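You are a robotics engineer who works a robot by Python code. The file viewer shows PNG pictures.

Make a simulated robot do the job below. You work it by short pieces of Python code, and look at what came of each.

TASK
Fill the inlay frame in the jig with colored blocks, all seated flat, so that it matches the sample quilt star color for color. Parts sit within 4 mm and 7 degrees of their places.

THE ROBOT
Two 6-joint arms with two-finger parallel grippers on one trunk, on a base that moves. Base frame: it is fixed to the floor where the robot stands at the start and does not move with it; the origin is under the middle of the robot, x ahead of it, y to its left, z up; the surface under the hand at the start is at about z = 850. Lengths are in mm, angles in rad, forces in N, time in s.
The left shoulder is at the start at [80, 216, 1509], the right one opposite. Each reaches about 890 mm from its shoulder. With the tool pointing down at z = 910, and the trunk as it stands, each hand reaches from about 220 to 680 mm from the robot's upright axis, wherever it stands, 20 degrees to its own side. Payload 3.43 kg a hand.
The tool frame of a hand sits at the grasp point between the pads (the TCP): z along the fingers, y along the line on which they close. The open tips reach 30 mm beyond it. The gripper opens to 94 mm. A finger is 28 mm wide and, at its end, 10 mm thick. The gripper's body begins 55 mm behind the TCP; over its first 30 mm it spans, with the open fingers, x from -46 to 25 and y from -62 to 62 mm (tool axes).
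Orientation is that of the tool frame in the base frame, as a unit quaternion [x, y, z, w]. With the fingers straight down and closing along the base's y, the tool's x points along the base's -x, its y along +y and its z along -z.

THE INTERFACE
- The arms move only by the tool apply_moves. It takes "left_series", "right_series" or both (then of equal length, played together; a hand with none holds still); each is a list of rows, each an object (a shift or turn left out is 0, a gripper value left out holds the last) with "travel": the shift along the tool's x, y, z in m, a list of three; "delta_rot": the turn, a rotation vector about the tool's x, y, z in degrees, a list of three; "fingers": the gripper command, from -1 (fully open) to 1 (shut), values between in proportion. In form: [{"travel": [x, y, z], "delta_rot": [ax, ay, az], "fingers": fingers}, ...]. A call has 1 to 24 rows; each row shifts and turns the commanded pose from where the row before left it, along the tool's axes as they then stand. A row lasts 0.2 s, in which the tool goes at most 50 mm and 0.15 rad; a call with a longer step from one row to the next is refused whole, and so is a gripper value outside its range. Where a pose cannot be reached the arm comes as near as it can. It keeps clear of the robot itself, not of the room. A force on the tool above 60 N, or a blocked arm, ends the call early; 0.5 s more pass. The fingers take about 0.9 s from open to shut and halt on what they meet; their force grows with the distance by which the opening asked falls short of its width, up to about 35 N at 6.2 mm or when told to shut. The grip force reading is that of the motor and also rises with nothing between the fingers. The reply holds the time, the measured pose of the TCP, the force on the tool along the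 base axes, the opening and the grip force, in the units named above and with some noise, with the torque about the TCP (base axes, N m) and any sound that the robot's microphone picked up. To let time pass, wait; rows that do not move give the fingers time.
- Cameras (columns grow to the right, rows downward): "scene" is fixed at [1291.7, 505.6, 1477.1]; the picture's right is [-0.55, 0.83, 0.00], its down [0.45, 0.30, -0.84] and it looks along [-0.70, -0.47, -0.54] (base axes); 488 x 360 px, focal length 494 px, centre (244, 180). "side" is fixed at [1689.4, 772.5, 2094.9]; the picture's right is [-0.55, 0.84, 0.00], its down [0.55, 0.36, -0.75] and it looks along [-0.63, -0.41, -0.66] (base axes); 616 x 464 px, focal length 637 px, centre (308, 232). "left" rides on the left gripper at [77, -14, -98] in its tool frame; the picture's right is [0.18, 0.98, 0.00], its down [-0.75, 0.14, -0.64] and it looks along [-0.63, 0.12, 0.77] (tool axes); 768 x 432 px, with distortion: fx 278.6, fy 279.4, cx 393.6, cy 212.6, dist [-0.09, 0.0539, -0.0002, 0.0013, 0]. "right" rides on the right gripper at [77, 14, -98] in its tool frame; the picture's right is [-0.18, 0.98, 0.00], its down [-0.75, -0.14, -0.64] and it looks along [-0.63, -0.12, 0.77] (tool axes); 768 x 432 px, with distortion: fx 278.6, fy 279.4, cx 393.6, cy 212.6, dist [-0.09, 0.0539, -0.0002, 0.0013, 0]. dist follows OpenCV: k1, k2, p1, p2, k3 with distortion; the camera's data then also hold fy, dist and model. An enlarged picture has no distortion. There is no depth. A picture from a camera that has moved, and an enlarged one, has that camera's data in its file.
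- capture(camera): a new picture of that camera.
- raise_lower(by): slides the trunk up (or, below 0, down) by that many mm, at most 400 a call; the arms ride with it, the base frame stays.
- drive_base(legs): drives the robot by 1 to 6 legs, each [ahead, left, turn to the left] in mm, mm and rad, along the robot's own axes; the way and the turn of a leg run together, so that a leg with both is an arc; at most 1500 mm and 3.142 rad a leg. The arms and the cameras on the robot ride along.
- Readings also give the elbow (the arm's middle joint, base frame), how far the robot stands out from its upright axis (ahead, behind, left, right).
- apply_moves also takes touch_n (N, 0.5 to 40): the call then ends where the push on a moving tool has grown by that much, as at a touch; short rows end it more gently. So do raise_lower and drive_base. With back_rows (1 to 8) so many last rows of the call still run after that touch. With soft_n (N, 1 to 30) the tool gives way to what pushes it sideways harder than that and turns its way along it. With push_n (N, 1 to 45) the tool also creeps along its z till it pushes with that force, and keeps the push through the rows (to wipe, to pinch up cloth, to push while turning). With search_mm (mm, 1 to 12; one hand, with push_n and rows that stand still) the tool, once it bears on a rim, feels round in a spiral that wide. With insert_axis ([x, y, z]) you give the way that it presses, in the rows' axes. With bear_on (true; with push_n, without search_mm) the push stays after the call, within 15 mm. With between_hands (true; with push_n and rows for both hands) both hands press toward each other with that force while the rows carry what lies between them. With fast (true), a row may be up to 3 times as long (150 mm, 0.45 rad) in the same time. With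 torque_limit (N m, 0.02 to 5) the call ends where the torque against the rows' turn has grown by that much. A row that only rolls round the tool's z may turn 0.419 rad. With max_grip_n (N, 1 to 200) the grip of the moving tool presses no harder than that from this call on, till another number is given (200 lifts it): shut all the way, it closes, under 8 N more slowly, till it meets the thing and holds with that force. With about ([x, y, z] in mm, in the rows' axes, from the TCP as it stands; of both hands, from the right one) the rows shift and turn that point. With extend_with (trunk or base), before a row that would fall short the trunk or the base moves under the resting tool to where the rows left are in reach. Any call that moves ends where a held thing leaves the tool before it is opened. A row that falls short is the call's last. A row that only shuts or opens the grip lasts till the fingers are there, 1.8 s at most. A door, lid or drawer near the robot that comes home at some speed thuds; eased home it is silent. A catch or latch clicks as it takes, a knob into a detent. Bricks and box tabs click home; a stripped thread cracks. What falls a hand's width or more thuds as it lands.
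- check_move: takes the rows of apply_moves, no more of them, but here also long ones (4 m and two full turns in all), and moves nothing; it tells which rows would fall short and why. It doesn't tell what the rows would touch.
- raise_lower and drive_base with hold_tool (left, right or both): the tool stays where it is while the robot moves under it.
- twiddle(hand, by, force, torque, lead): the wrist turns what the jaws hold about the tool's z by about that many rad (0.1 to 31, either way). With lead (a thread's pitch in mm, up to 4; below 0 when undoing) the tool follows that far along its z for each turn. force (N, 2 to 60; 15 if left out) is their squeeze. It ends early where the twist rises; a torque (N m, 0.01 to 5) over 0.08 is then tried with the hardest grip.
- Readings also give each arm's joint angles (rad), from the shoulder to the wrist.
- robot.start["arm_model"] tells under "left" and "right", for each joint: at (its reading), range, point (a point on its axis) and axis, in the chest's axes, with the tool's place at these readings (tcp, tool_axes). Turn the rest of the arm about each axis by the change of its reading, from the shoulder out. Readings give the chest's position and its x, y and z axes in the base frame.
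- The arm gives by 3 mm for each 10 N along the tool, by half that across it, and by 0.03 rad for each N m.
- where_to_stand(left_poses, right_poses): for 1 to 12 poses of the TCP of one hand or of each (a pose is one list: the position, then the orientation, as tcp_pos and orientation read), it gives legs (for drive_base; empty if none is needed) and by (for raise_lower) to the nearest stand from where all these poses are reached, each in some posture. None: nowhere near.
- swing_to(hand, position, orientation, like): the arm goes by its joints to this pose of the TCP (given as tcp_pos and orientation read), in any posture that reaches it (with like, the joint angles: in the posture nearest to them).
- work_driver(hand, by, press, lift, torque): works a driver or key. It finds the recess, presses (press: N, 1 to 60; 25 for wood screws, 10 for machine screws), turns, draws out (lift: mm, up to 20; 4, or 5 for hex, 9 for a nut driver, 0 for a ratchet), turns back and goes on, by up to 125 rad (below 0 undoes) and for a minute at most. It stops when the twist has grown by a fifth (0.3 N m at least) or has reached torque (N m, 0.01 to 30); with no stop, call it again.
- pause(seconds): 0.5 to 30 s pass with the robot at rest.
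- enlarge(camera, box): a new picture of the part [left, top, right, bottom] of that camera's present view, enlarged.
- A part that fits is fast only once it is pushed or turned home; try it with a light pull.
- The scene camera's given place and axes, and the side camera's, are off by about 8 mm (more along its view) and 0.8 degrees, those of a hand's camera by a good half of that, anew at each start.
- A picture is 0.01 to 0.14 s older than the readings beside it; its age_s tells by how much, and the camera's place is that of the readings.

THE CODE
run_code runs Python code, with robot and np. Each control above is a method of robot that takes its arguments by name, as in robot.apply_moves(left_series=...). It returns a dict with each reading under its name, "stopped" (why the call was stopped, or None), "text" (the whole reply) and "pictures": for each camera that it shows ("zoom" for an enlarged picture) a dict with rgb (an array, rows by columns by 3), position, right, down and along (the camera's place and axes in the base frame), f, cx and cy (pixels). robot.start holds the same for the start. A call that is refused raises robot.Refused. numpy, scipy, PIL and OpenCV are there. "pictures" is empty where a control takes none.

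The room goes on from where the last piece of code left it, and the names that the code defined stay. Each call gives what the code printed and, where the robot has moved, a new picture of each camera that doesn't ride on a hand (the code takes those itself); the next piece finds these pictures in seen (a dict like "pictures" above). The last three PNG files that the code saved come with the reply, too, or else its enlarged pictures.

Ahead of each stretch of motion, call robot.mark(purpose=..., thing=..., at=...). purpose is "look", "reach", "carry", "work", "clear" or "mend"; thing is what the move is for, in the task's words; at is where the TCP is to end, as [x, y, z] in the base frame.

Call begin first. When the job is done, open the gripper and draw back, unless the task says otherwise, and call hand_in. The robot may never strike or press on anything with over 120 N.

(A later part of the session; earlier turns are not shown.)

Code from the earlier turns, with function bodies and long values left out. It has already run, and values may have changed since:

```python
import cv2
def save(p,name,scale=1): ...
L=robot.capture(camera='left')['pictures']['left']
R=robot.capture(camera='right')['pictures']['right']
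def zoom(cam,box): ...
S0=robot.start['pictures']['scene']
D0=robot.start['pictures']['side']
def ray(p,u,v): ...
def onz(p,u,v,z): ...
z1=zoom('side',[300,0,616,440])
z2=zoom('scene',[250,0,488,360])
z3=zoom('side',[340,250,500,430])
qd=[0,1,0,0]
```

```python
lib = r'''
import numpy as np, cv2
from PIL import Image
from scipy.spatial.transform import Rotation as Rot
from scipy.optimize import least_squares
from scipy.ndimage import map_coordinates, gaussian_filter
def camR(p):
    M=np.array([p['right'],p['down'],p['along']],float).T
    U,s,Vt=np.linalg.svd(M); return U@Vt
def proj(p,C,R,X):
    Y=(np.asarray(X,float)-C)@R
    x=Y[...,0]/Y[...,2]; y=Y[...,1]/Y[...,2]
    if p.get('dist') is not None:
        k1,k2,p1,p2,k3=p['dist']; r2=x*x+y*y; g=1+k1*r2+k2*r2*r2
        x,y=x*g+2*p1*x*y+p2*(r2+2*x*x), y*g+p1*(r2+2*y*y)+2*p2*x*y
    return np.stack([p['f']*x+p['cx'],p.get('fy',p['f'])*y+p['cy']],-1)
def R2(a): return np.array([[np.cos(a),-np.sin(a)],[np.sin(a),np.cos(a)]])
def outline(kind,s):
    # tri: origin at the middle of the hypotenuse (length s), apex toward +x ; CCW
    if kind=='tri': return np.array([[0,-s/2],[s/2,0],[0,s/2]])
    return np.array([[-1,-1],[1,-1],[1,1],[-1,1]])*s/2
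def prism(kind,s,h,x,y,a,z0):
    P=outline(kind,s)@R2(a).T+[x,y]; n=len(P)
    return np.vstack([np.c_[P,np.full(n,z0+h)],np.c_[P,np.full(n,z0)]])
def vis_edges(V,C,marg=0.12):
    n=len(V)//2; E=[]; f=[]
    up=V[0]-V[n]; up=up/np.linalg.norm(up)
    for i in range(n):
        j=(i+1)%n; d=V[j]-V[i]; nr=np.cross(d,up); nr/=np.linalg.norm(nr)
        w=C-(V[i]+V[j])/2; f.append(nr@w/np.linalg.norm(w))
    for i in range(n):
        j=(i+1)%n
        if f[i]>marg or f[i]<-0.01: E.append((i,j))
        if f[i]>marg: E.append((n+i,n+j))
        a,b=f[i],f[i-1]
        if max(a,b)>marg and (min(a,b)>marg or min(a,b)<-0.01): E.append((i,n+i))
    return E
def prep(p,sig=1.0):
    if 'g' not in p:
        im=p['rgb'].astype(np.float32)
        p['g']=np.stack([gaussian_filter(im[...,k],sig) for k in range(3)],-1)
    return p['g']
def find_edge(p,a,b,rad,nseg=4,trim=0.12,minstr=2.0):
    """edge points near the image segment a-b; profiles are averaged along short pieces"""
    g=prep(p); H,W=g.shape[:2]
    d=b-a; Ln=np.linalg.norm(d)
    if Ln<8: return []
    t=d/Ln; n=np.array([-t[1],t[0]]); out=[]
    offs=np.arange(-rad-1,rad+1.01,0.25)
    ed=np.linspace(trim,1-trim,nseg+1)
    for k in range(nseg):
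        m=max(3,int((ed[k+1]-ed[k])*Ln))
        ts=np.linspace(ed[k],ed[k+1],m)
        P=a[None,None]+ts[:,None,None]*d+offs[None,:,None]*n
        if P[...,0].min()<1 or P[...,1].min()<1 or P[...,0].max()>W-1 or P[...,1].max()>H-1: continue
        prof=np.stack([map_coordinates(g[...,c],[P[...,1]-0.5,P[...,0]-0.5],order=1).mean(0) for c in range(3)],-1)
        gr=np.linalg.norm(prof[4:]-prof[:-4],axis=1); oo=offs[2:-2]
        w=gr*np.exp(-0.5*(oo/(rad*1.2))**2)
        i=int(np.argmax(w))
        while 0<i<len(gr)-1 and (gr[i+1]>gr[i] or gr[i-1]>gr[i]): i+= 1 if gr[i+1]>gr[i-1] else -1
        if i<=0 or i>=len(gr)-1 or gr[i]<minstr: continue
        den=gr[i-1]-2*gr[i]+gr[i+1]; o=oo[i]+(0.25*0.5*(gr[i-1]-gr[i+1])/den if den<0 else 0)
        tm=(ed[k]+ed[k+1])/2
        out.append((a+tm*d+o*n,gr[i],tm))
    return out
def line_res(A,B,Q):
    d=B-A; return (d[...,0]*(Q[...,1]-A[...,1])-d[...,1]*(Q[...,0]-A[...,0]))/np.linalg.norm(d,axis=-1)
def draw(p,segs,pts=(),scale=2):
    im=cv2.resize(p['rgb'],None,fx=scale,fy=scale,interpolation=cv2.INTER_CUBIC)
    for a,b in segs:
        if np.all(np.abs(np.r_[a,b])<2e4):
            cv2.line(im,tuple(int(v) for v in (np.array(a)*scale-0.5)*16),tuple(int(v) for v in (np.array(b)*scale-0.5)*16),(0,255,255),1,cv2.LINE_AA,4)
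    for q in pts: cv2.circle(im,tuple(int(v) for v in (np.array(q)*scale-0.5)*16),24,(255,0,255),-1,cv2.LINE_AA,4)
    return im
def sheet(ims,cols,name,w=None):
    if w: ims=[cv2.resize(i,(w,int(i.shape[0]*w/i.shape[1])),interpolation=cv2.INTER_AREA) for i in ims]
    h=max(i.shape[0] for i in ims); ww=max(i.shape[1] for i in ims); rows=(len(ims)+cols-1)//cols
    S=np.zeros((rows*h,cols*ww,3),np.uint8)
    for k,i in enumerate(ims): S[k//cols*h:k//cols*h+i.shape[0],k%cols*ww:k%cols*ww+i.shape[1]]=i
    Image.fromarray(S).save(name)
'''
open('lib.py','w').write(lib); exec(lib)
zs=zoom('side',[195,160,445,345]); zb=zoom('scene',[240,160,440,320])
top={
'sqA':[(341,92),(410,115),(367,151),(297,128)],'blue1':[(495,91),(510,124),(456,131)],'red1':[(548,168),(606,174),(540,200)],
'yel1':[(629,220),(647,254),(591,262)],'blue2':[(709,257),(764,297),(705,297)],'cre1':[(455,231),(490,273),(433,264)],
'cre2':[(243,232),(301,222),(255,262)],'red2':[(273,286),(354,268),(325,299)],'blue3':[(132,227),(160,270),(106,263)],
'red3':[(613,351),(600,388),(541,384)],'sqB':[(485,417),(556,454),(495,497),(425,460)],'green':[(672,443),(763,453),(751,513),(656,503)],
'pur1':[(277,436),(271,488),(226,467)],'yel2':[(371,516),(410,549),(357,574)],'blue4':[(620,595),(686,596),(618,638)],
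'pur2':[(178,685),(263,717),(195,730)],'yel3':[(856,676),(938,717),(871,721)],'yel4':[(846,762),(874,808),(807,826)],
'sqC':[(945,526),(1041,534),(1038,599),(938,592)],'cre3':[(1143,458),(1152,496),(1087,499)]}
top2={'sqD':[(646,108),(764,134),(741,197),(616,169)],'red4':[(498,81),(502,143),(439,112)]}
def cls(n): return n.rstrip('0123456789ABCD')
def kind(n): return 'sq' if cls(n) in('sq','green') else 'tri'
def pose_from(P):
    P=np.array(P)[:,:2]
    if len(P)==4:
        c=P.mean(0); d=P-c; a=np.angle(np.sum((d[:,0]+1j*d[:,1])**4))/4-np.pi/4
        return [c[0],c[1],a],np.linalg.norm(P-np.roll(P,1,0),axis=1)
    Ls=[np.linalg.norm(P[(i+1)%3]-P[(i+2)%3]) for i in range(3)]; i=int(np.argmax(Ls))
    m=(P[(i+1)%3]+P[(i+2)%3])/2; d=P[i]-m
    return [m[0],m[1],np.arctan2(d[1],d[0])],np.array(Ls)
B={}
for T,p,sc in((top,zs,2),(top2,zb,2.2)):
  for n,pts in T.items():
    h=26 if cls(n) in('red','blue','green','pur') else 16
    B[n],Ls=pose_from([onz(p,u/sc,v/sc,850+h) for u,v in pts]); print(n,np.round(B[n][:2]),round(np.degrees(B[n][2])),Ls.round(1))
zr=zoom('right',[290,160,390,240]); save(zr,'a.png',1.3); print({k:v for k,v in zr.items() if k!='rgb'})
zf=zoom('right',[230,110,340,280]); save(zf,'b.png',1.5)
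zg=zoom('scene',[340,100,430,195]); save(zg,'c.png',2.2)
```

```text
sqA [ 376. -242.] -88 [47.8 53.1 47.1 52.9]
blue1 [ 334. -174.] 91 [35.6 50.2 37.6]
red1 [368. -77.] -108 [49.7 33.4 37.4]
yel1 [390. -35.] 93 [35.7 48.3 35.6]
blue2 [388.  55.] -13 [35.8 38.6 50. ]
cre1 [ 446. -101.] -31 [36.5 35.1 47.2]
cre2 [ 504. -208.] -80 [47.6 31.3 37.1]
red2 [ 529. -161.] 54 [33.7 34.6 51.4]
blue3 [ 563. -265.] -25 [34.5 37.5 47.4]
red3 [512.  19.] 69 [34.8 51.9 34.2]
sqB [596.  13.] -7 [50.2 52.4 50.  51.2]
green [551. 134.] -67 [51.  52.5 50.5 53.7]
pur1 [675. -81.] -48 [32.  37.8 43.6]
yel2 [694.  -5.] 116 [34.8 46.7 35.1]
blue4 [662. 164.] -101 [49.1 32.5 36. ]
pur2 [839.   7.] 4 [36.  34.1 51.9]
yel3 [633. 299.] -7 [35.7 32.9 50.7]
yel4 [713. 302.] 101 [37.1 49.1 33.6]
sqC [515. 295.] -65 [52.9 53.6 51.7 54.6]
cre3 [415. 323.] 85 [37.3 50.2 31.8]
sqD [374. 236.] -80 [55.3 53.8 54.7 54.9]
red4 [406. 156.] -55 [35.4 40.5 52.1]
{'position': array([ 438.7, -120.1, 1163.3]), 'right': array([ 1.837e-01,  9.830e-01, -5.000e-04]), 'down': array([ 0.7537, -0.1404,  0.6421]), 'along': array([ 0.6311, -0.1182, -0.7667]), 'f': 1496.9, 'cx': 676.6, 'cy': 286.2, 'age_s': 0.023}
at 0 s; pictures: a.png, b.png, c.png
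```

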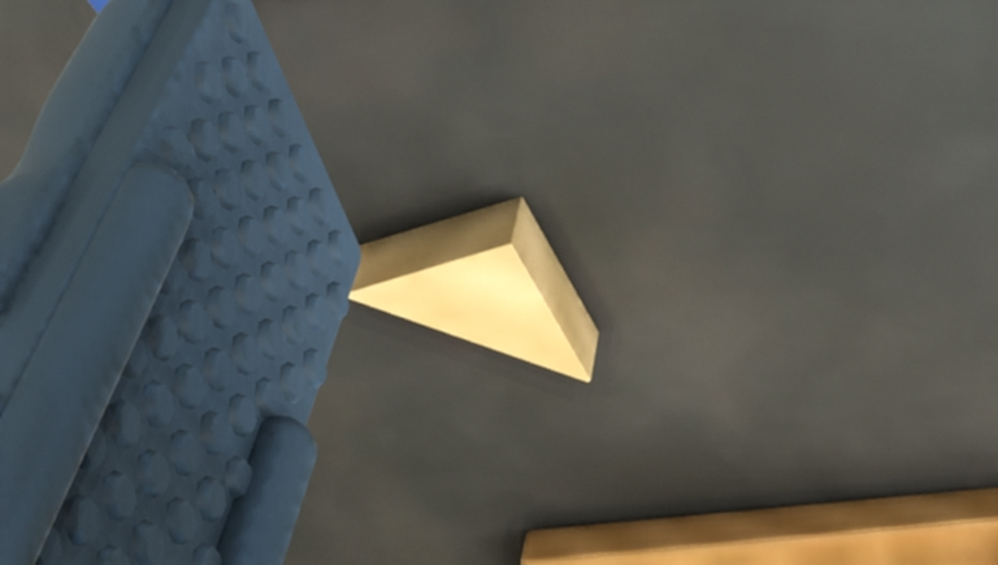

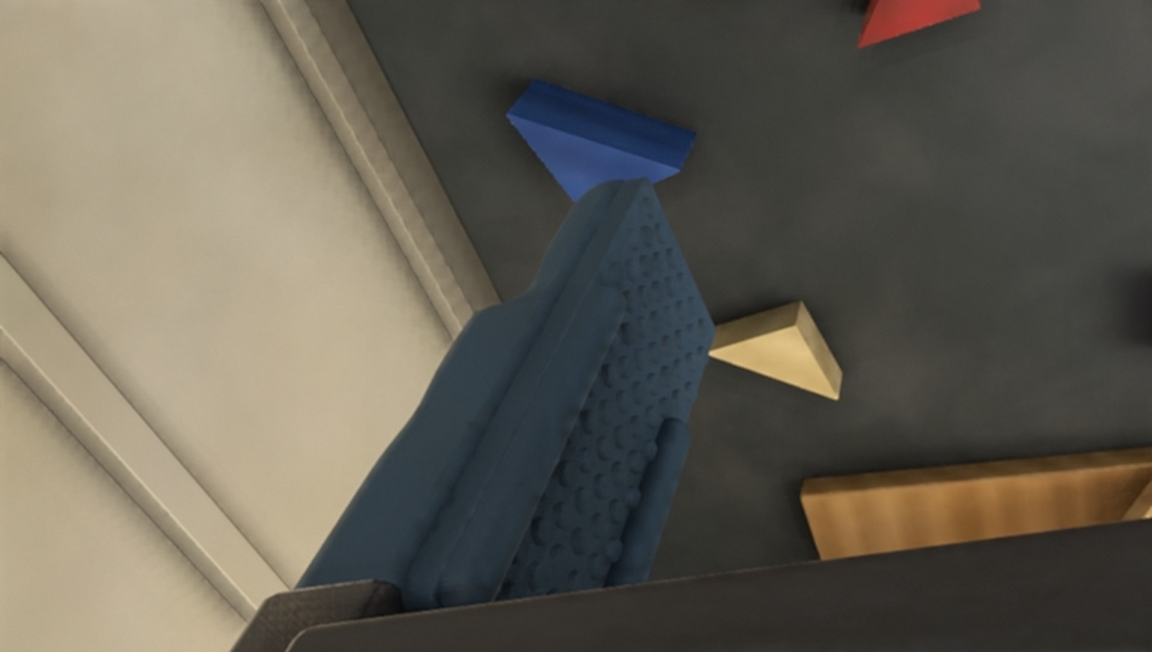

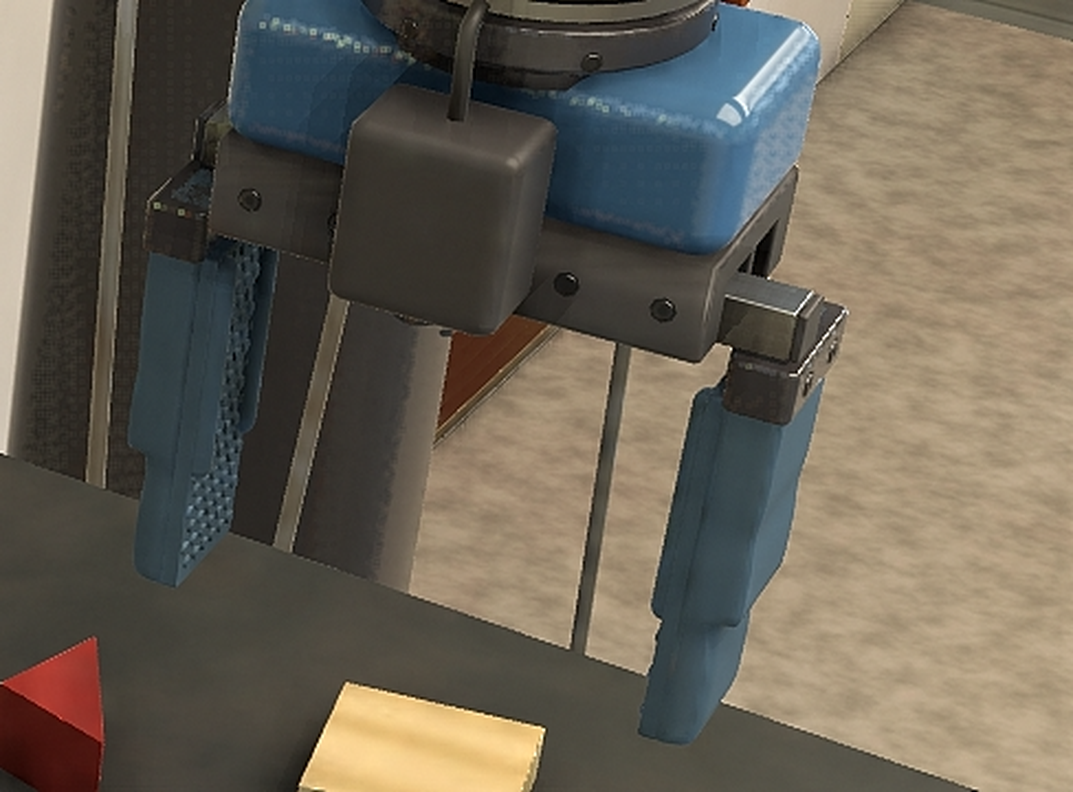

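```python
for i in range(4):
    r=robot.capture(camera='right'); q=r['pictures']['right']; print(q['position'],q['along'],q['right'],[k for k in r.keys()])
B['cre4'],Ls=pose_from([onz(zr,u/1.3,v/1.3,866) for u,v in [(348,296),(512,244),(590,382)]]); print(B['cre4'],Ls)
lib2=r'''
SIZE={'scene':(488,360),'side':(616,464),'left':(768,432),'right':(768,432)}
PAR={}; PRI={}
def setp(k,v,s=None):
    PAR[k]=np.atleast_1d(np.array(v,float))
    if s is not None: PRI[k]=(PAR[k].copy(),np.broadcast_to(np.array(s,float),PAR[k].shape).copy())
def campose(sh,P=None):
    P=P or PAR; c=P['cam_'+sh['cam']]; C=sh['C']; R=sh['R']
    k=sh.get('grp')
    if k is not None and k in P:
        g=P[k]; C=C+g[:3]; R=Rot.from_rotvec(g[3:]/1000).as_matrix()@R
    return C+R@c[:3], R@Rot.from_rotvec(c[3:]/1000).as_matrix()
def mkshot(cam,p,grp=None):
    return dict(cam=cam,p=p,C=np.array(p['position'],float),R=camR(p),grp=grp,obs=[])
def shproj(sh,X,P=None):
    C,R=campose(sh,P); return proj(sh['p'],C,R,X)
def zoom_at(cam,raw,X,pad=6,grp=None):
    sh=mkshot(cam,raw); C,R=campose(sh)
    if (((np.array(X)-C)@R)[:,2]).min()<20: return None
    uv=shproj(sh,X); W,H=SIZE[cam]
    lo=uv.min(0)-pad; hi=uv.max(0)+pad; c=(lo+hi)/2
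    if c[0]<0 or c[1]<0 or c[0]>W or c[1]>H: return None
    w=min(W,max(hi[0]-lo[0],(hi[1]-lo[1])*W/H,W/6)); h=w*H/W
    x0=np.clip(c[0]-w/2,0,W-w); y0=np.clip(c[1]-h/2,0,H-h)
    return mkshot(cam,zoom(cam,[float(x0),float(y0),float(min(W,x0+w)),float(min(H,y0+h))]),grp)
def bverts(n,P=None):
    P=P or PAR; b=P['b_'+n]; d=P['d_'+cls(n.split('@')[0])]
    z0=P['zt'][0]+(P['fr_d'][2] if '@' in n else 0)
    return prism(kind(n.split('@')[0]),d[0],d[1],b[0],b[1],b[2],z0)
def coarse(sh,V,rad):
    C,R=campose(sh); uv=shproj(sh,V); g=prep(sh['p'])
    gs=cv2.GaussianBlur(g,(0,0),2.0); gx=cv2.Sobel(gs,cv2.CV_32F,1,0); gy=cv2.Sobel(gs,cv2.CV_32F,0,1)
    sx,sy=np.meshgrid(np.arange(-rad,rad+1,2),np.arange(-rad,rad+1,2)); sc=np.zeros(sx.shape); H,W=g.shape[:2]
    for i,j in vis_edges(V,C):
        d=uv[j]-uv[i]; Ln=np.linalg.norm(d); n=np.array([-d[1],d[0]])/Ln
        m=np.sqrt(np.linalg.norm(gx*n[0]+gy*n[1],axis=2))
        for t in np.linspace(.1,.9,max(2,int(Ln/8))):
            q=uv[i]+t*d
            sc+=m[np.clip((q[1]+sy).astype(int),0,H-1),np.clip((q[0]+sx).astype(int),0,W-1)]
    k=np.unravel_index(np.argmax(sc),sc.shape); return np.array([sx[k],sy[k]],float)
def track(sh,V,rad,off=(0,0),E=None,ok=None,nseg=4):
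    C,R=campose(sh); uv=shproj(sh,V)+off; out=[]
    for i,j in (E if E is not None else vis_edges(V,C)):
        for q,s,t in find_edge(sh['p'],uv[i],uv[j],rad,nseg=nseg if np.linalg.norm(uv[i]-uv[j])>40 else 2):
            if ok is None or ok(sh,V[i]+t*(V[j]-V[i])): out.append((i,j,q[0],q[1],s))
    return np.array(out).reshape(-1,5)
def obs_res(sh,V,O,P=None):
    uv=shproj(sh,V,P); return line_res(uv[O[:,0].astype(int)],uv[O[:,1].astype(int)],O[:,2:4])
def local_fit(sh,n,rads=(10,6,4,3),co=0,ok=None):
    P=dict(PAR); P['b_'+n]=PAR['b_'+n].copy(); off=coarse(sh,bverts(n,P),co) if co else np.zeros(2)
    for rad in rads:
        O=track(sh,bverts(n,P),rad,off,ok=ok); off=np.zeros(2)
        if len(O)<6: return None,None,None
        def f(x):
            P['b_'+n]=x; return obs_res(sh,bverts(n,P),O,P)
        s=least_squares(f,P['b_'+n],loss='soft_l1',f_scale=1.0,x_scale=[1,1,.03]); P['b_'+n]=s.x
    return P['b_'+n],O,f(s.x)
'''
open('lib2.py','w').write(lib2); exec(lib2)
setp('cam_scene',np.zeros(6),[5,5,8,9,9,9]); setp('cam_side',np.zeros(6),[5,5,8,9,9,9])
setp('cam_left',np.zeros(6),[2.5,2.5,4,5,5,5]); setp('cam_right',np.zeros(6),[2.5,2.5,4,5,5,5])
setp('zt',[850],[10])
for c in('sq','cre','yel'): setp('d_'+c,[50,16],[5,5])
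for c in('green','red','blue','pur'): setp('d_'+c,[50,26],[5,5])
for n in B: setp('b_'+n,B[n],[100,100,1])
RAW={'scene':S0,'side':D0,'left':L,'right':R}
sel={'side':[n for n in B if n not in('cre4','sqD','red4')],'scene':[n for n in B if n!='cre4'],
 'left':['yel3','yel4','blue4','yel2','pur2','sqB','sqC','green'],'right':['cre2','red2','red3','green','blue4','pur1','cre4']}
SH=[]; ims={c:[] for c in sel}
for cam in sel:
    for n in sel[cam]:
        sh=zoom_at(cam,RAW[cam],bverts(n),pad=14)
        if sh is None: print('none',cam,n); continue
        b,O,res=local_fit(sh,n,co=70 if cam!='side' else 20)
        if b is None: print('fail',cam,n); continue
        sh['obs']=[[n,O]]; sh['loc']=b; SH.append(sh)
        print(cam,n,(b-PAR['b_'+n]).round(2),len(O),np.median(abs(res)).round(2))
        P=dict(PAR); P['b_'+n]=b; V=bverts(n,P); uv=shproj(sh,V)
        ims[cam].append(draw(sh['p'],[(uv[i],uv[j]) for i,j in vis_edges(V,sh['C'])],O[:,2:4],1))
sheet(ims['side'],5,'a.png',w=320); sheet(ims['scene'],5,'b.png',w=320); sheet(ims['left']+ims['right'],4,'c.png',w=400)
```

```text
[ 438.7 -120.1 1163.3] [ 0.6311 -0.1182 -0.7667] [ 1.837e-01  9.830e-01 -5.000e-04] ['stopped', 'text', 'taken', 'pictures']
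[ 438.7 -120.1 1163.3] [ 0.6311 -0.1182 -0.7667] [ 1.837e-01  9.830e-01 -5.000e-04] ['stopped', 'text', 'taken', 'pictures']
[ 438.7 -120.1 1163.3] [ 0.6311 -0.1182 -0.7667] [ 1.837e-01  9.830e-01 -5.000e-04] ['stopped', 'text', 'taken', 'pictures']
[ 438.7 -120.1 1163.3] [ 0.6311 -0.1182 -0.7667] [ 1.837e-01  9.830e-01 -5.000e-04] ['stopped', 'text', 'taken', 'pictures']
[np.float64(660.5710266702783), np.float64(-243.32822943778967), np.float64(2.5210797703992425)] [36.01832187 49.63898215 35.40538185]
side sqA [3.69 3.46 0.03] 25 0.65
side blue1 [-0.41 -0.33  0.06] 20 0.93
side red1 [ 1.63  1.27 -0.08] 20 0.78
side yel1 [1.79 1.44 0.02] 20 0.82
side blue2 [ 0.41  0.15 -0.08] 20 0.69
side cre1 [2.38 0.58 0.01] 20 0.79
side cre2 [ 0.9   2.01 -0.08] 14 0.29
side red2 [ 1.15  0.09 -0.04] 26 0.48
side blue3 [ 1.59  0.82 -0.11] 20 0.59
side red3 [-0.05  0.42 -0.06] 30 0.47
side sqB [3.5  3.27 0.02] 22 0.41
side green [ 3.7  -0.23 -0.02] 16 0.2
side pur1 [ 4.23  0.2  -0.16] 16 0.06
side yel2 [2.23 1.8  0.03] 20 0.97
side blue4 [ 0.93  2.48 -0.05] 16 0.32
side pur2 [0.23 0.7  0.05] 16 0.42
side yel3 [1.1  0.55 0.08] 25 0.62
side yel4 [ 1.65  1.72 -0.06] 20 0.86
side sqC [ 2.14  3.35 -0.02] 14 0.5
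side cre3 [ 0.64  1.23 -0.14] 20 0.74
scene sqA [ -9.42 -18.31   0.03] 25 0.67
scene blue1 [-1.512e+01 -2.072e+01  1.000e-02] 20 0.94
scene red1 [-11.61 -17.27  -0.11] 24 0.75
scene yel1 [-9.700e+00 -1.457e+01 -1.000e-02] 19 0.9
scene blue2 [-10.65 -12.53  -0.12] 16 0.28
scene cre1 [ -7.55 -17.6    0.04] 19 1.01
scene cre2 [ -9.78 -18.32  -0.06] 14 0.39
scene red2 [ -7.56 -17.78  -0.05] 28 0.65
scene blue3 [ -6.08 -20.87  -0.06] 21 0.41
scene red3 [ -7.73 -12.99  -0.06] 27 0.32
scene sqB [-1.24 -9.78  0.03] 22 0.72
scene green [ -1.71 -11.43  -0.02] 16 0.3
scene pur1 [  0.47 -12.43  -0.17] 28 0.41
scene yel2 [-1.86 -9.99  0.  ] 18 1.03
scene blue4 [-3.14 -7.04 -0.04] 16 0.45
scene pur2 [-0.91 -9.21  0.05] 16 0.55
scene yel3 [-1.94 -7.48  0.08] 25 0.14
scene yel4 [-0.41 -4.81 -0.08] 21 0.48
scene sqC [-3.11 -5.01 -0.02] 14 0.82
scene cre3 [-6.84 -7.5  -0.16] 19 0.91
scene sqD [ 2.74 -1.22 -0.01] 17 0.37
scene red4 [ 1.25 -0.97 -0.09] 21 0.25
left yel3 [-0.31 -0.83  0.08] 20 1.31
left yel4 [-0.92  0.15 -0.03] 21 0.73
left blue4 [-0.16  4.06 -0.06] 32 0.68
left yel2 [-0.78  8.02  0.07] 32 0.64
left pur2 [-7.23  7.38  0.06] 16 0.8
left sqB [0.69 8.13 0.03] 18 0.62
none left sqC
left green [ 3.7   2.71 -0.02] 9 0.22
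right cre2 [-5.65  1.39 -0.06] 16 1.37
fail right red2
right red3 [-6.74 -3.14 -0.06] 24 0.94
right green [-5.9  -5.88 -0.03] 21 0.37
right blue4 [-6.21 -4.63 -0.07] 32 0.68
right pur1 [-6.53 -5.87  0.03] 9 0.58
right cre4 [-0.4  -0.03 -0.  ] 32 0.96
at 0 s; pictures: a.png, b.png, c.png
```

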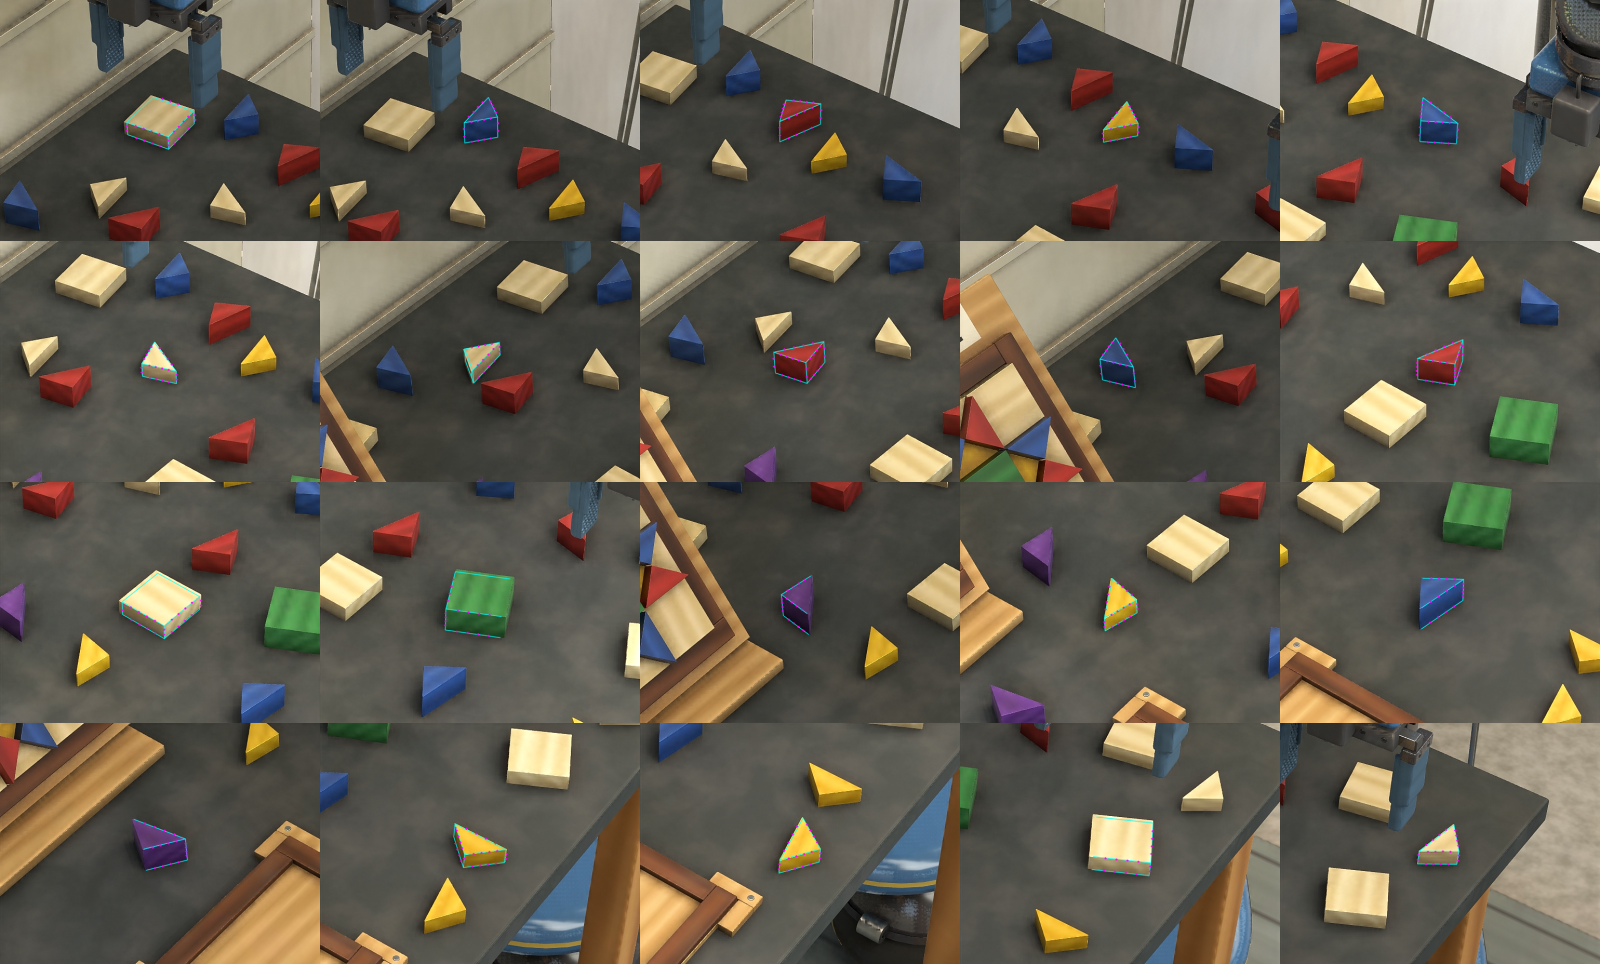

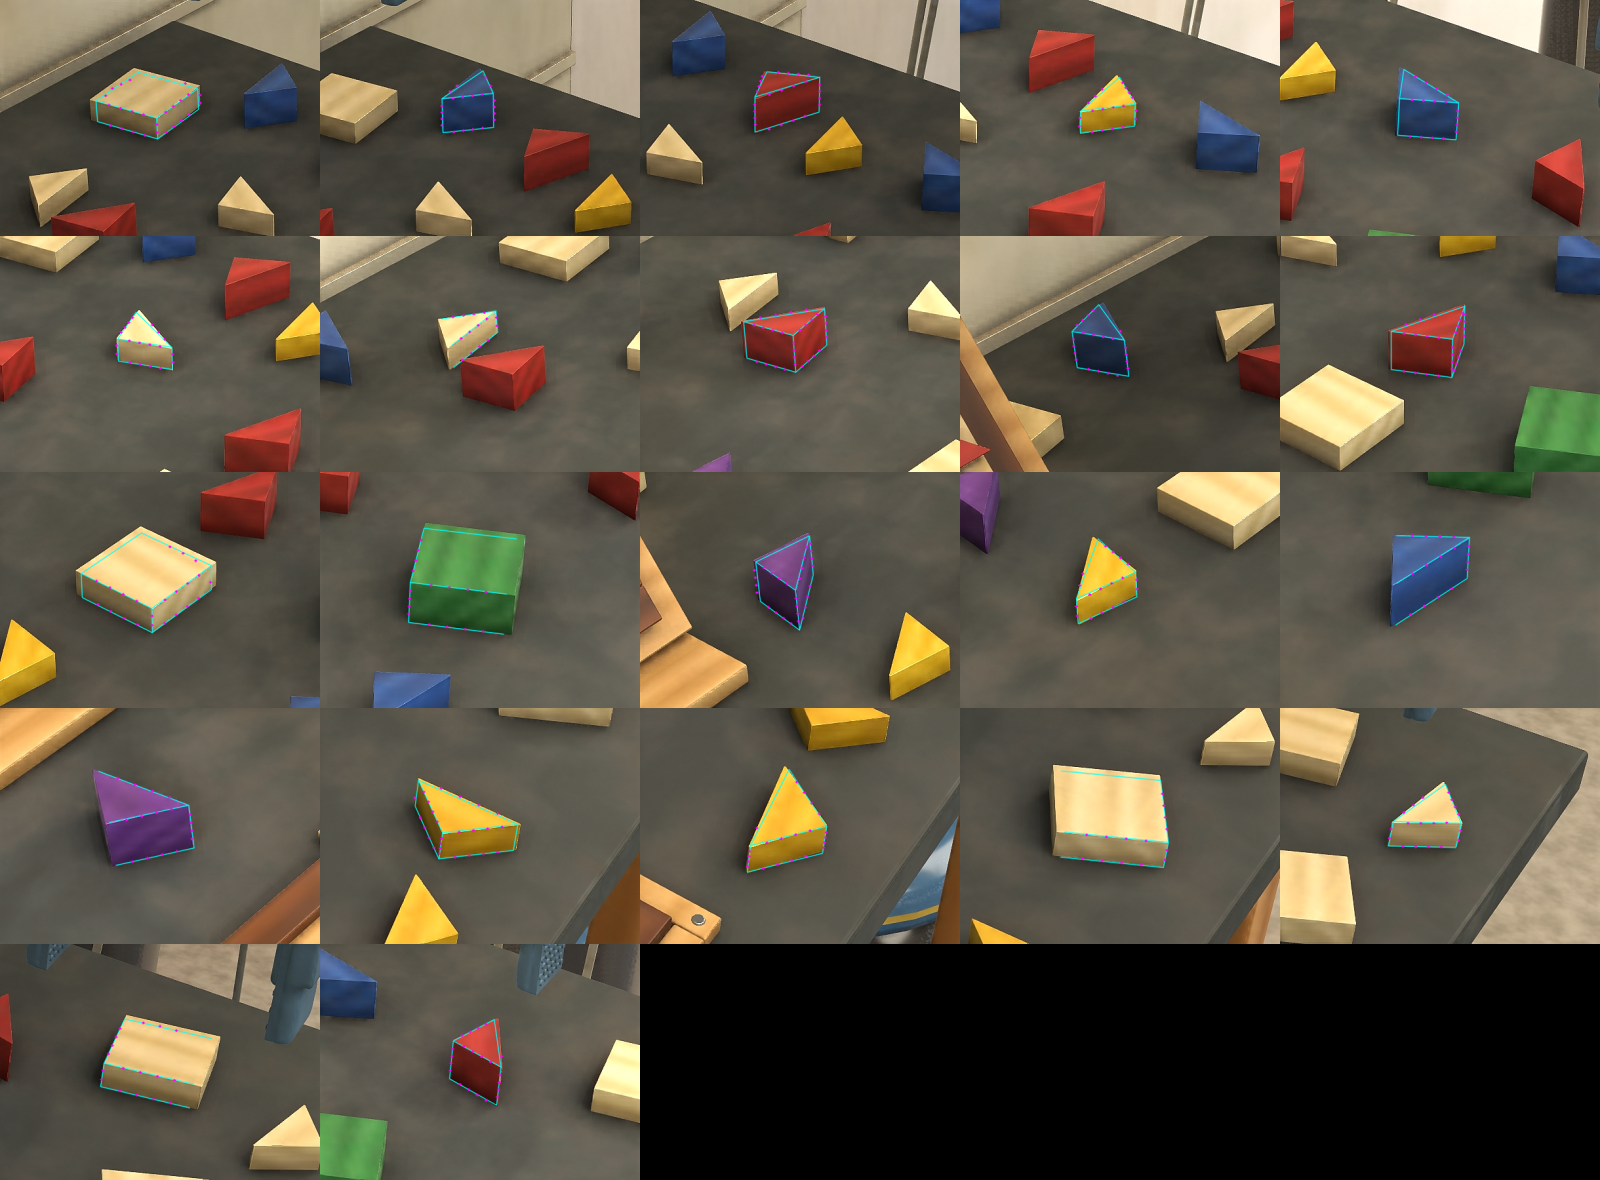

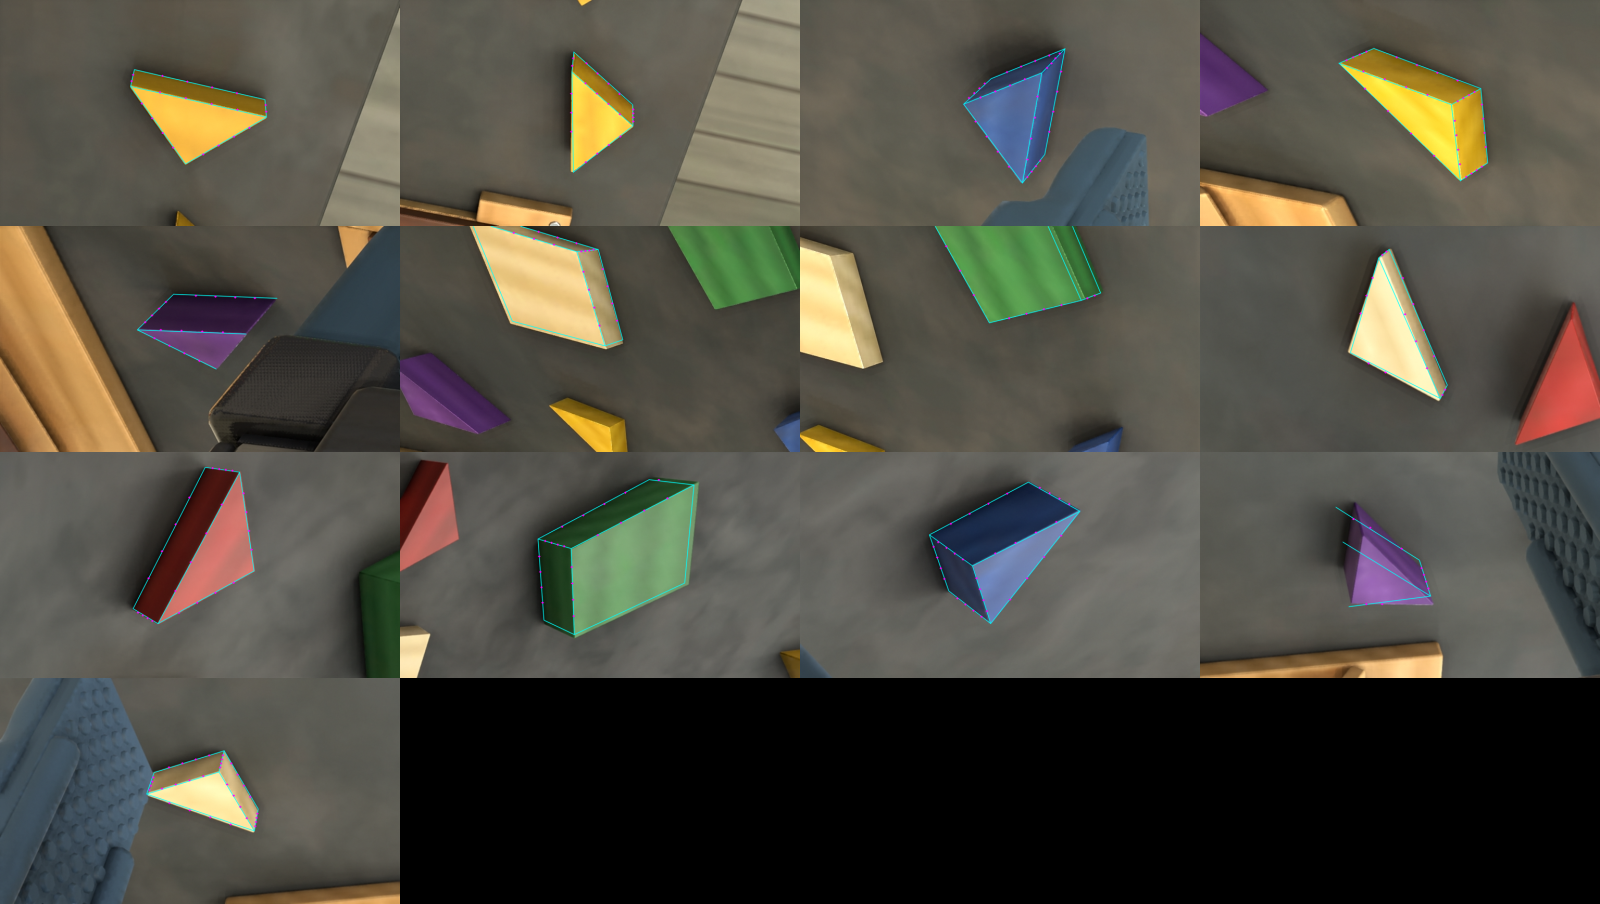

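```python
lib3=r'''
def fverts(P=None):
    P=P or PAR; x,y,a=P['fr']; s,w,hf,hw=P['fr_d']; z=P['zt'][0]
    I=outline('sq',s)@R2(a).T+[x,y]; O=outline('sq',s+2*w)@R2(a).T+[x,y]
    return np.vstack([np.c_[I,np.full(4,z+hw)],np.c_[I,np.full(4,z+hf)],np.c_[O,np.full(4,z+hw)]])
def fedges(V,C):
    E=[]
    for i in range(4):
        j=(i+1)%4; d=V[j]-V[i]; nr=np.array([d[1],-d[0],0]); nr/=np.linalg.norm(nr)
        w=C-(V[i]+V[j])/2; f=nr@w/np.linalg.norm(w)
        if f>0.02: E.append((i,j))
        if f<-0.15: E+= [(i,j),(4+i,4+j)]
        if f<-0.02: E.append((8+i,8+j))
    return E
def verts(n,P=None):
    if n=='frame': return fverts(P)
    return bverts(n,P)
def deps(sh,n):
    k=['cam_'+sh['cam'],'zt']
    if sh.get('grp') in PAR: k.append(sh['grp'])
    if n=='frame': return k+['fr','fr_d']
    return k+['b_'+n,'d_'+cls(n.split('@')[0])]+(['fr_d'] if '@' in n else [])
def adjust(shots,free=None,iters=4,sig=0.6,verbose=True):
    items=[(sh,n,O) for sh in shots for n,O in sh['obs'] if len(O)]
    keys=sorted({k for sh,n,O in items for k in deps(sh,n) if free is None or free(k)})
    idx={}; N=0
    for k in keys: idx[k]=N; N+=len(PAR[k])
    for it in range(iters):
        Hh=np.zeros((N,N)); g=np.zeros(N); allr=[]
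        for sh,n,O in items:
            r=obs_res(sh,verts(n),O); allr.append(r); cols=[]; J=[]
            for k in deps(sh,n):
                if k not in idx: continue
                for m in range(len(PAR[k])):
                    P=dict(PAR); v=PAR[k].copy(); v[m]+=1e-4; P[k]=v
                    J.append((obs_res(sh,verts(n,P),O,P)-r)/1e-4); cols.append(idx[k]+m)
            if not cols: continue
            s=sig*sh.get('sig',1)
            J=np.array(J).T; w=1/s**2/(1+(r/(1.5*s))**2)/2.0
            Hh[np.ix_(cols,cols)]+=J.T@(J*w[:,None]); g[cols]+=J.T@(w*r)
        for k in keys:
            m,s=PRI[k]; ii=np.arange(idx[k],idx[k]+len(m)); Hh[ii,ii]+=1/s**2; g[ii]+=(PAR[k]-m)/s**2
        dx=-np.linalg.solve(Hh,g)
        for k in keys: PAR[k]=PAR[k]+dx[idx[k]:idx[k]+len(PAR[k])]
    cov=np.linalg.inv(Hh); SD={k:np.sqrt(np.diag(cov)[idx[k]:idx[k]+len(PAR[k])]) for k in keys}
    a=np.abs(np.concatenate(allr))
    if verbose: print('n',len(a),'median',np.median(a).round(3),'p90',np.percentile(a,90).round(2))
    return SD
def retrack(shots,rad):
    for sh in shots:
        for o in sh['obs']:
            V=verts(o[0]); C,R=campose(sh)
            o[1]=track(sh,V,rad,E=fedges(V,C) if o[0]=='frame' else None,ok=sh.get('ok'),nseg=12 if o[0]=='frame' else 4)
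def show(sh,scale=1):
    segs=[];pts=[]
    for n,O in sh['obs']:
        V=verts(n); C,R=campose(sh); uv=shproj(sh,V)
        segs+=[(uv[i],uv[j]) for i,j in (fedges(V,C) if n=='frame' else vis_edges(V,C))]; pts+=list(O[:,2:4])
    return draw(sh['p'],segs,pts,scale)
def rep(SD,pre=('cam','d_','zt','fr')):
    for k in SD:
        if k.startswith(pre): print(k,PAR[k].round(2),'+-',SD[k].round(2))
'''
open('lib3.py','w').write(lib3); exec(lib3)
np.set_printoptions(suppress=True,linewidth=160)
SH=[s for s in SH if not s['obs'][0][0].startswith('pur')]
PAR['d_sq'][0]=53.5; PAR['d_green'][0]=53
for s in SH:
    n=s['obs'][0][0]
    if kind(n)=='sq':
        b,O,res=local_fit(s,n,co=70 if s['cam']!='side' else 20)
        if b is not None: s['obs'][0][1]=O
SD=adjust(SH,iters=4,sig=5); 
for rad,sg in((8,2),(6,1),(4,.6),(3,.6)):
    retrack(SH,rad); SD=adjust(SH,iters=3,sig=sg)
rep(SD)
for n in B: print(n,PAR['b_'+n][:2].round(1),np.degrees(PAR['b_'+n][2]).round(1))
sheet([show(s) for s in SH if s['cam']=='scene'],5,'b.png',w=320); sheet([show(s) for s in SH if s['cam'] in('left','right')],4,'c.png',w=400)
```

```text
n 1086 median 0.37 p90 1.05
n 1150 median 0.33 p90 0.98
n 1149 median 0.298 p90 0.91
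n 1144 median 0.257 p90 0.87
n 1142 median 0.256 p90 0.81
cam_left [ 3.24 -2.35 -3.41 -3.61 -6.45 -2.78] +- [1.78 1.73 2.22 1.32 1.73 1.87]
cam_right [-0.81  3.42  4.39  3.66  6.71  0.9 ] +- [2.   1.8  2.32 1.52 1.7  1.92]
cam_scene [ -0.88  -2.65   7.55 -12.53   8.     0.71] +- [2.26 2.25 3.53 0.78 1.92 1.41]
cam_side [-2.55  0.9   1.41 -0.87  1.53  1.53] +- [3.18 2.62 6.12 1.02 1.78 1.7 ]
d_blue [51.93 25.86] +- [0.22 0.12]
d_cre [52.29 15.71] +- [0.24 0.12]
d_green [53.2  25.85] +- [0.21 0.14]
d_red [51.65 25.88] +- [0.22 0.14]
d_sq [53.59 15.46] +- [0.21 0.1 ]
d_yel [52.42 15.6 ] +- [0.22 0.09]
zt [845.26] +- [2.37]
sqA [ 376.6 -241.6] -85.7
blue1 [ 332.1 -175.6] 95.4
red1 [367.5 -76. ] -110.8
yel1 [390.1 -34.8] 95.5
blue2 [386.5  55. ] -18.5
cre1 [ 446.  -100.7] -31.5
cre2 [ 504.1 -206.9] -85.7
red2 [ 528.2 -162.7] 52.1
blue3 [ 562.4 -264.5] -32.7
red3 [510.1  18.3] 65.7
sqB [595.8  13.7] -5.7
green [550.8 134.2] -68.6
pur1 [675.4 -81.4] -47.7
yel2 [695.1  -5.3] 119.2
blue4 [663.1 165.7] -104.7
pur2 [839.    6.5] 3.9
yel3 [632.3 299.2] -2.9
yel4 [713.7 301.8] 98.2
sqC [515.4 295.3] -65.8
cre3 [414.7 323.6] 78.3
sqD [381.6 246.6] -81.0
red4 [414.3 167.4] -63.9
cre4 [ 667.3 -244.2] 143.7
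at 0 s; pictures: b.png, c.png
```

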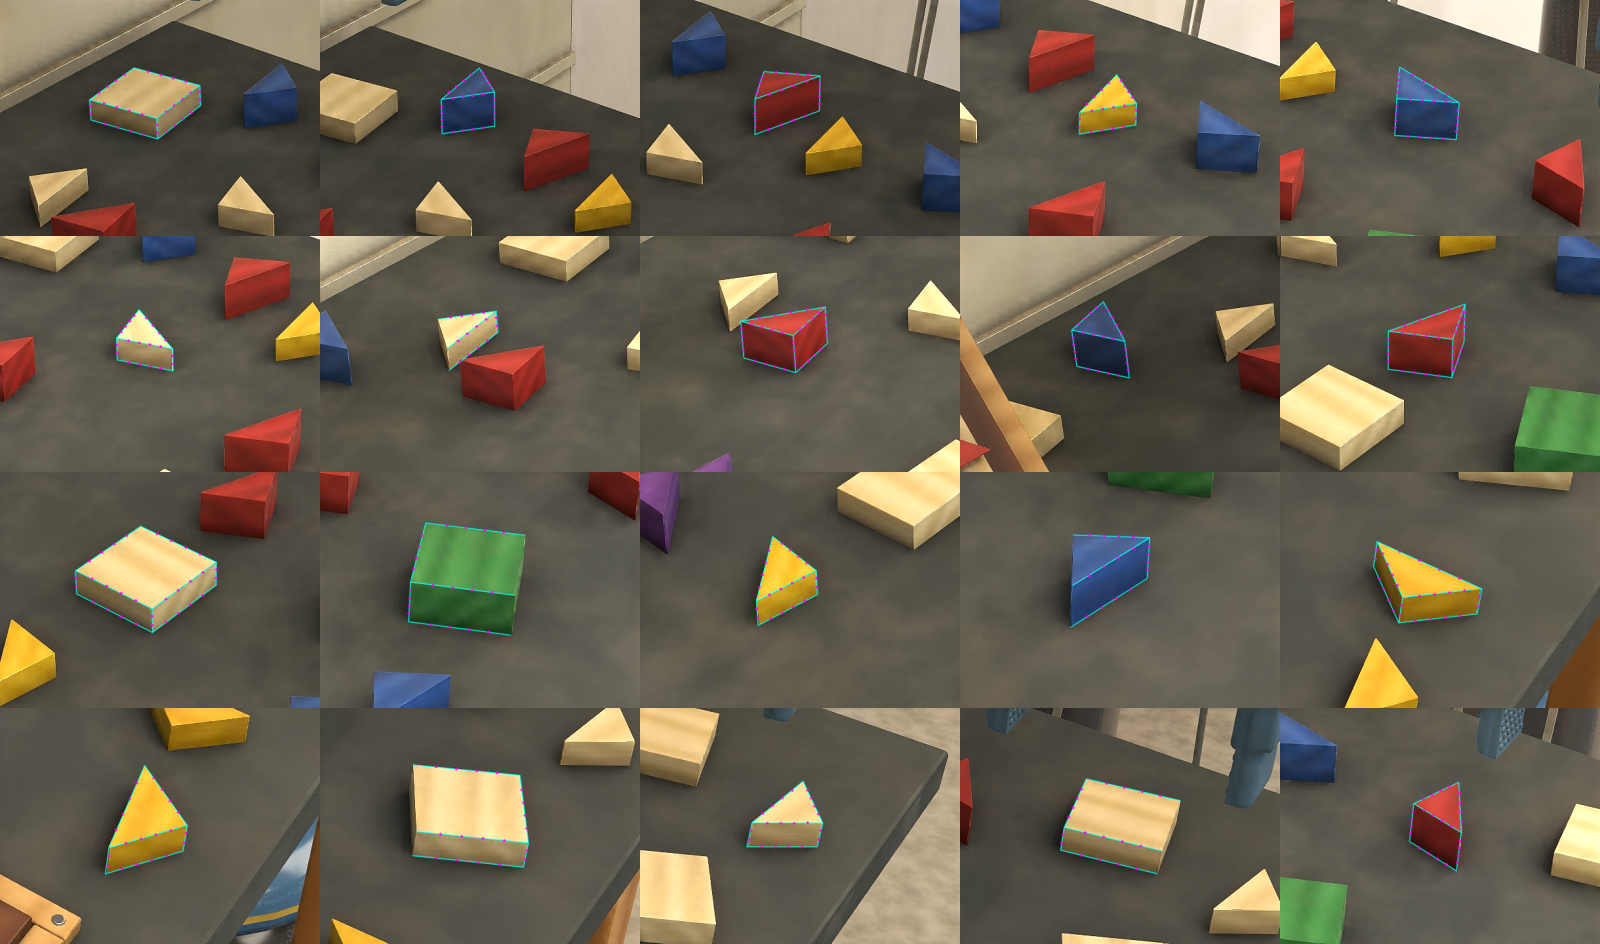

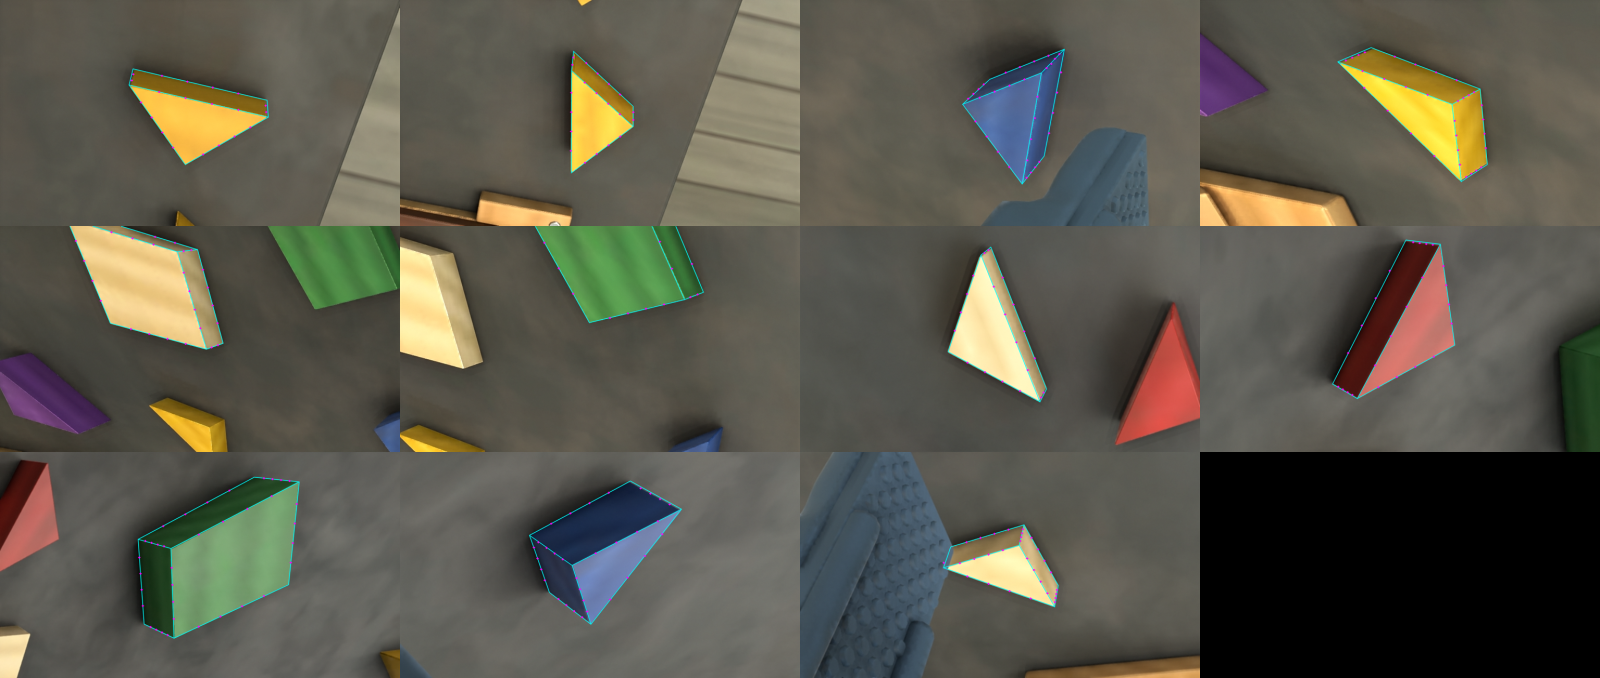

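```python
z3=zoom('side',[215,290,365,410]); sh=mkshot('side',z3)
def sh_onz(sh,u,v,z):
    C,R=campose(sh); p=sh['p']; d=R@np.array([(u-p['cx'])/p['f'],(v-p['cy'])/p['f'],1]); return C+d*(z-C[2])/d[2]
I=[sh_onz(sh,u/1.6,v/1.6,PAR['zt'][0]+13) for u,v in[(447,127),(769,309),(524,582),(193,378)]]
Oo=[sh_onz(sh,u/1.6,v/1.6,PAR['zt'][0]+13) for u,v in[(441,80),(836,302),(533,643),(123,385)]]
print(pose_from(I),pose_from(Oo))
pz,Ls=pose_from(I); pz[2]=(pz[2]+np.pi/4)%(np.pi/2)-np.pi/4
setp('fr',pz,[100,100,1]); setp('fr_d',[Ls.mean(),(pose_from(Oo)[1].mean()-Ls.mean())/2,7,13],[10,10,3,3])
FS=[]
V=fverts()
for cam in('side','scene','left'):
    for X in ([V[[0,4,8]],V[[1,5,9]],V[[2,6,10]],V[[3,7,11]]]+([V] if cam!='left' else [])):
        s=zoom_at(cam,RAW[cam],X,pad=14)
        if s is None: continue
        s['obs']=[['frame',np.zeros((0,5))]]; FS.append(s)
print([s['cam'] for s in FS])
sheet([show(s) for s in FS],3,'a.png',w=560)
```

```text
([np.float64(881.9922876090925), np.float64(188.1971745155136), np.float64(-0.05655604962425109)], array([162.61076942, 163.31736364, 161.67057142, 162.58642786])) ([np.float64(882.031862504788), np.float64(188.26422769892446), np.float64(-0.060957280459039254)], array([200.84968588, 201.26792368, 199.94860932, 201.38659434]))
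['side', 'side', 'side', 'side', 'side', 'scene', 'scene', 'scene', 'scene', 'left', 'left', 'left', 'left']
at 0 s; pictures: none, as the robot has not moved
```

```python
# gripper mask in the raw hand pictures (open fingers), by ray test against simple boxes in the tool frame
MOUNT={'left':(np.array([77,-14,-98.]),),'right':(np.array([77,14,-98.]),)}
def qR(q): return Rot.from_quat(q).as_matrix()
for h,p,k in(('left',L,'left_orientation'),('right',R,'right_orientation')):
    print(h,(qR(robot.start[k]).T@camR(p)).T.round(4), qR(robot.start[k]).T@(p['position']-np.array(robot.start[h+'_tcp_pos'])))
FS=[s for s in FS if s['cam']!='left']+[s for s in FS if s['cam']=='left']
def okleft(sh,X):
    uv=proj(L,*campose(sh),X); return uv[0]>305 and uv[1]<250
for s in FS:
    if s['cam']=='left': s['ok']=okleft
for rad,sg in((8,2),(6,1),(4,.6),(3,.6)):
    retrack(FS,rad); SD=adjust(SH+FS,iters=2,sig=sg)
rep(SD)
sheet([show(s) for s in FS],3,'fr1.png',w=560)
```

```text
left [[ 0.1864  0.9825 -0.0008]
 [-0.7549  0.1427 -0.6401]
 [-0.6288  0.1199  0.7683]] [ 77.37589005 -13.45497589 -98.75497589]
right [[-0.1836  0.983   0.0028]
 [-0.755  -0.1392 -0.6408]
 [-0.6295 -0.1198  0.7677]] [ 76.10367419  13.39632581 -98.22580735]
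n 1553 median 0.336 p90 1.36
n 1561 median 0.253 p90 0.79
n 1564 median 0.226 p90 0.74
n 1566 median 0.216 p90 0.73
cam_left [ 3.24 -2.5  -4.54 -4.28 -5.18 -3.35] +- [1.78 1.72 2.19 1.27 1.67 1.82]
cam_right [-0.7   3.49  3.48  3.67  7.23  0.96] +- [1.99 1.8  2.3  1.52 1.69 1.9 ]
cam_scene [ -0.61  -2.26   7.95 -11.31   8.24  -0.63] +- [2.24 2.22 3.52 0.58 1.9  1.3 ]
cam_side [-4.24  3.52  1.78  1.04  2.73 -0.37] +- [3.1  2.43 6.1  0.75 1.73 1.56]
d_blue [51.93 25.83] +- [0.22 0.12]
d_cre [52.33 15.67] +- [0.24 0.12]
d_green [53.18 25.87] +- [0.21 0.14]
d_red [51.62 25.87] +- [0.22 0.14]
d_sq [53.56 15.47] +- [0.21 0.1 ]
d_yel [52.42 15.55] +- [0.22 0.09]
fr [881.11 188.13  -0.06] +- [2.2 1.7 0. ]
fr_d [160.4   22.88   9.18   9.22] +- [0.61 0.11 0.17 0.16]
zt [846.22] +- [2.34]
at 0 s; pictures: none, as the robot has not moved
```

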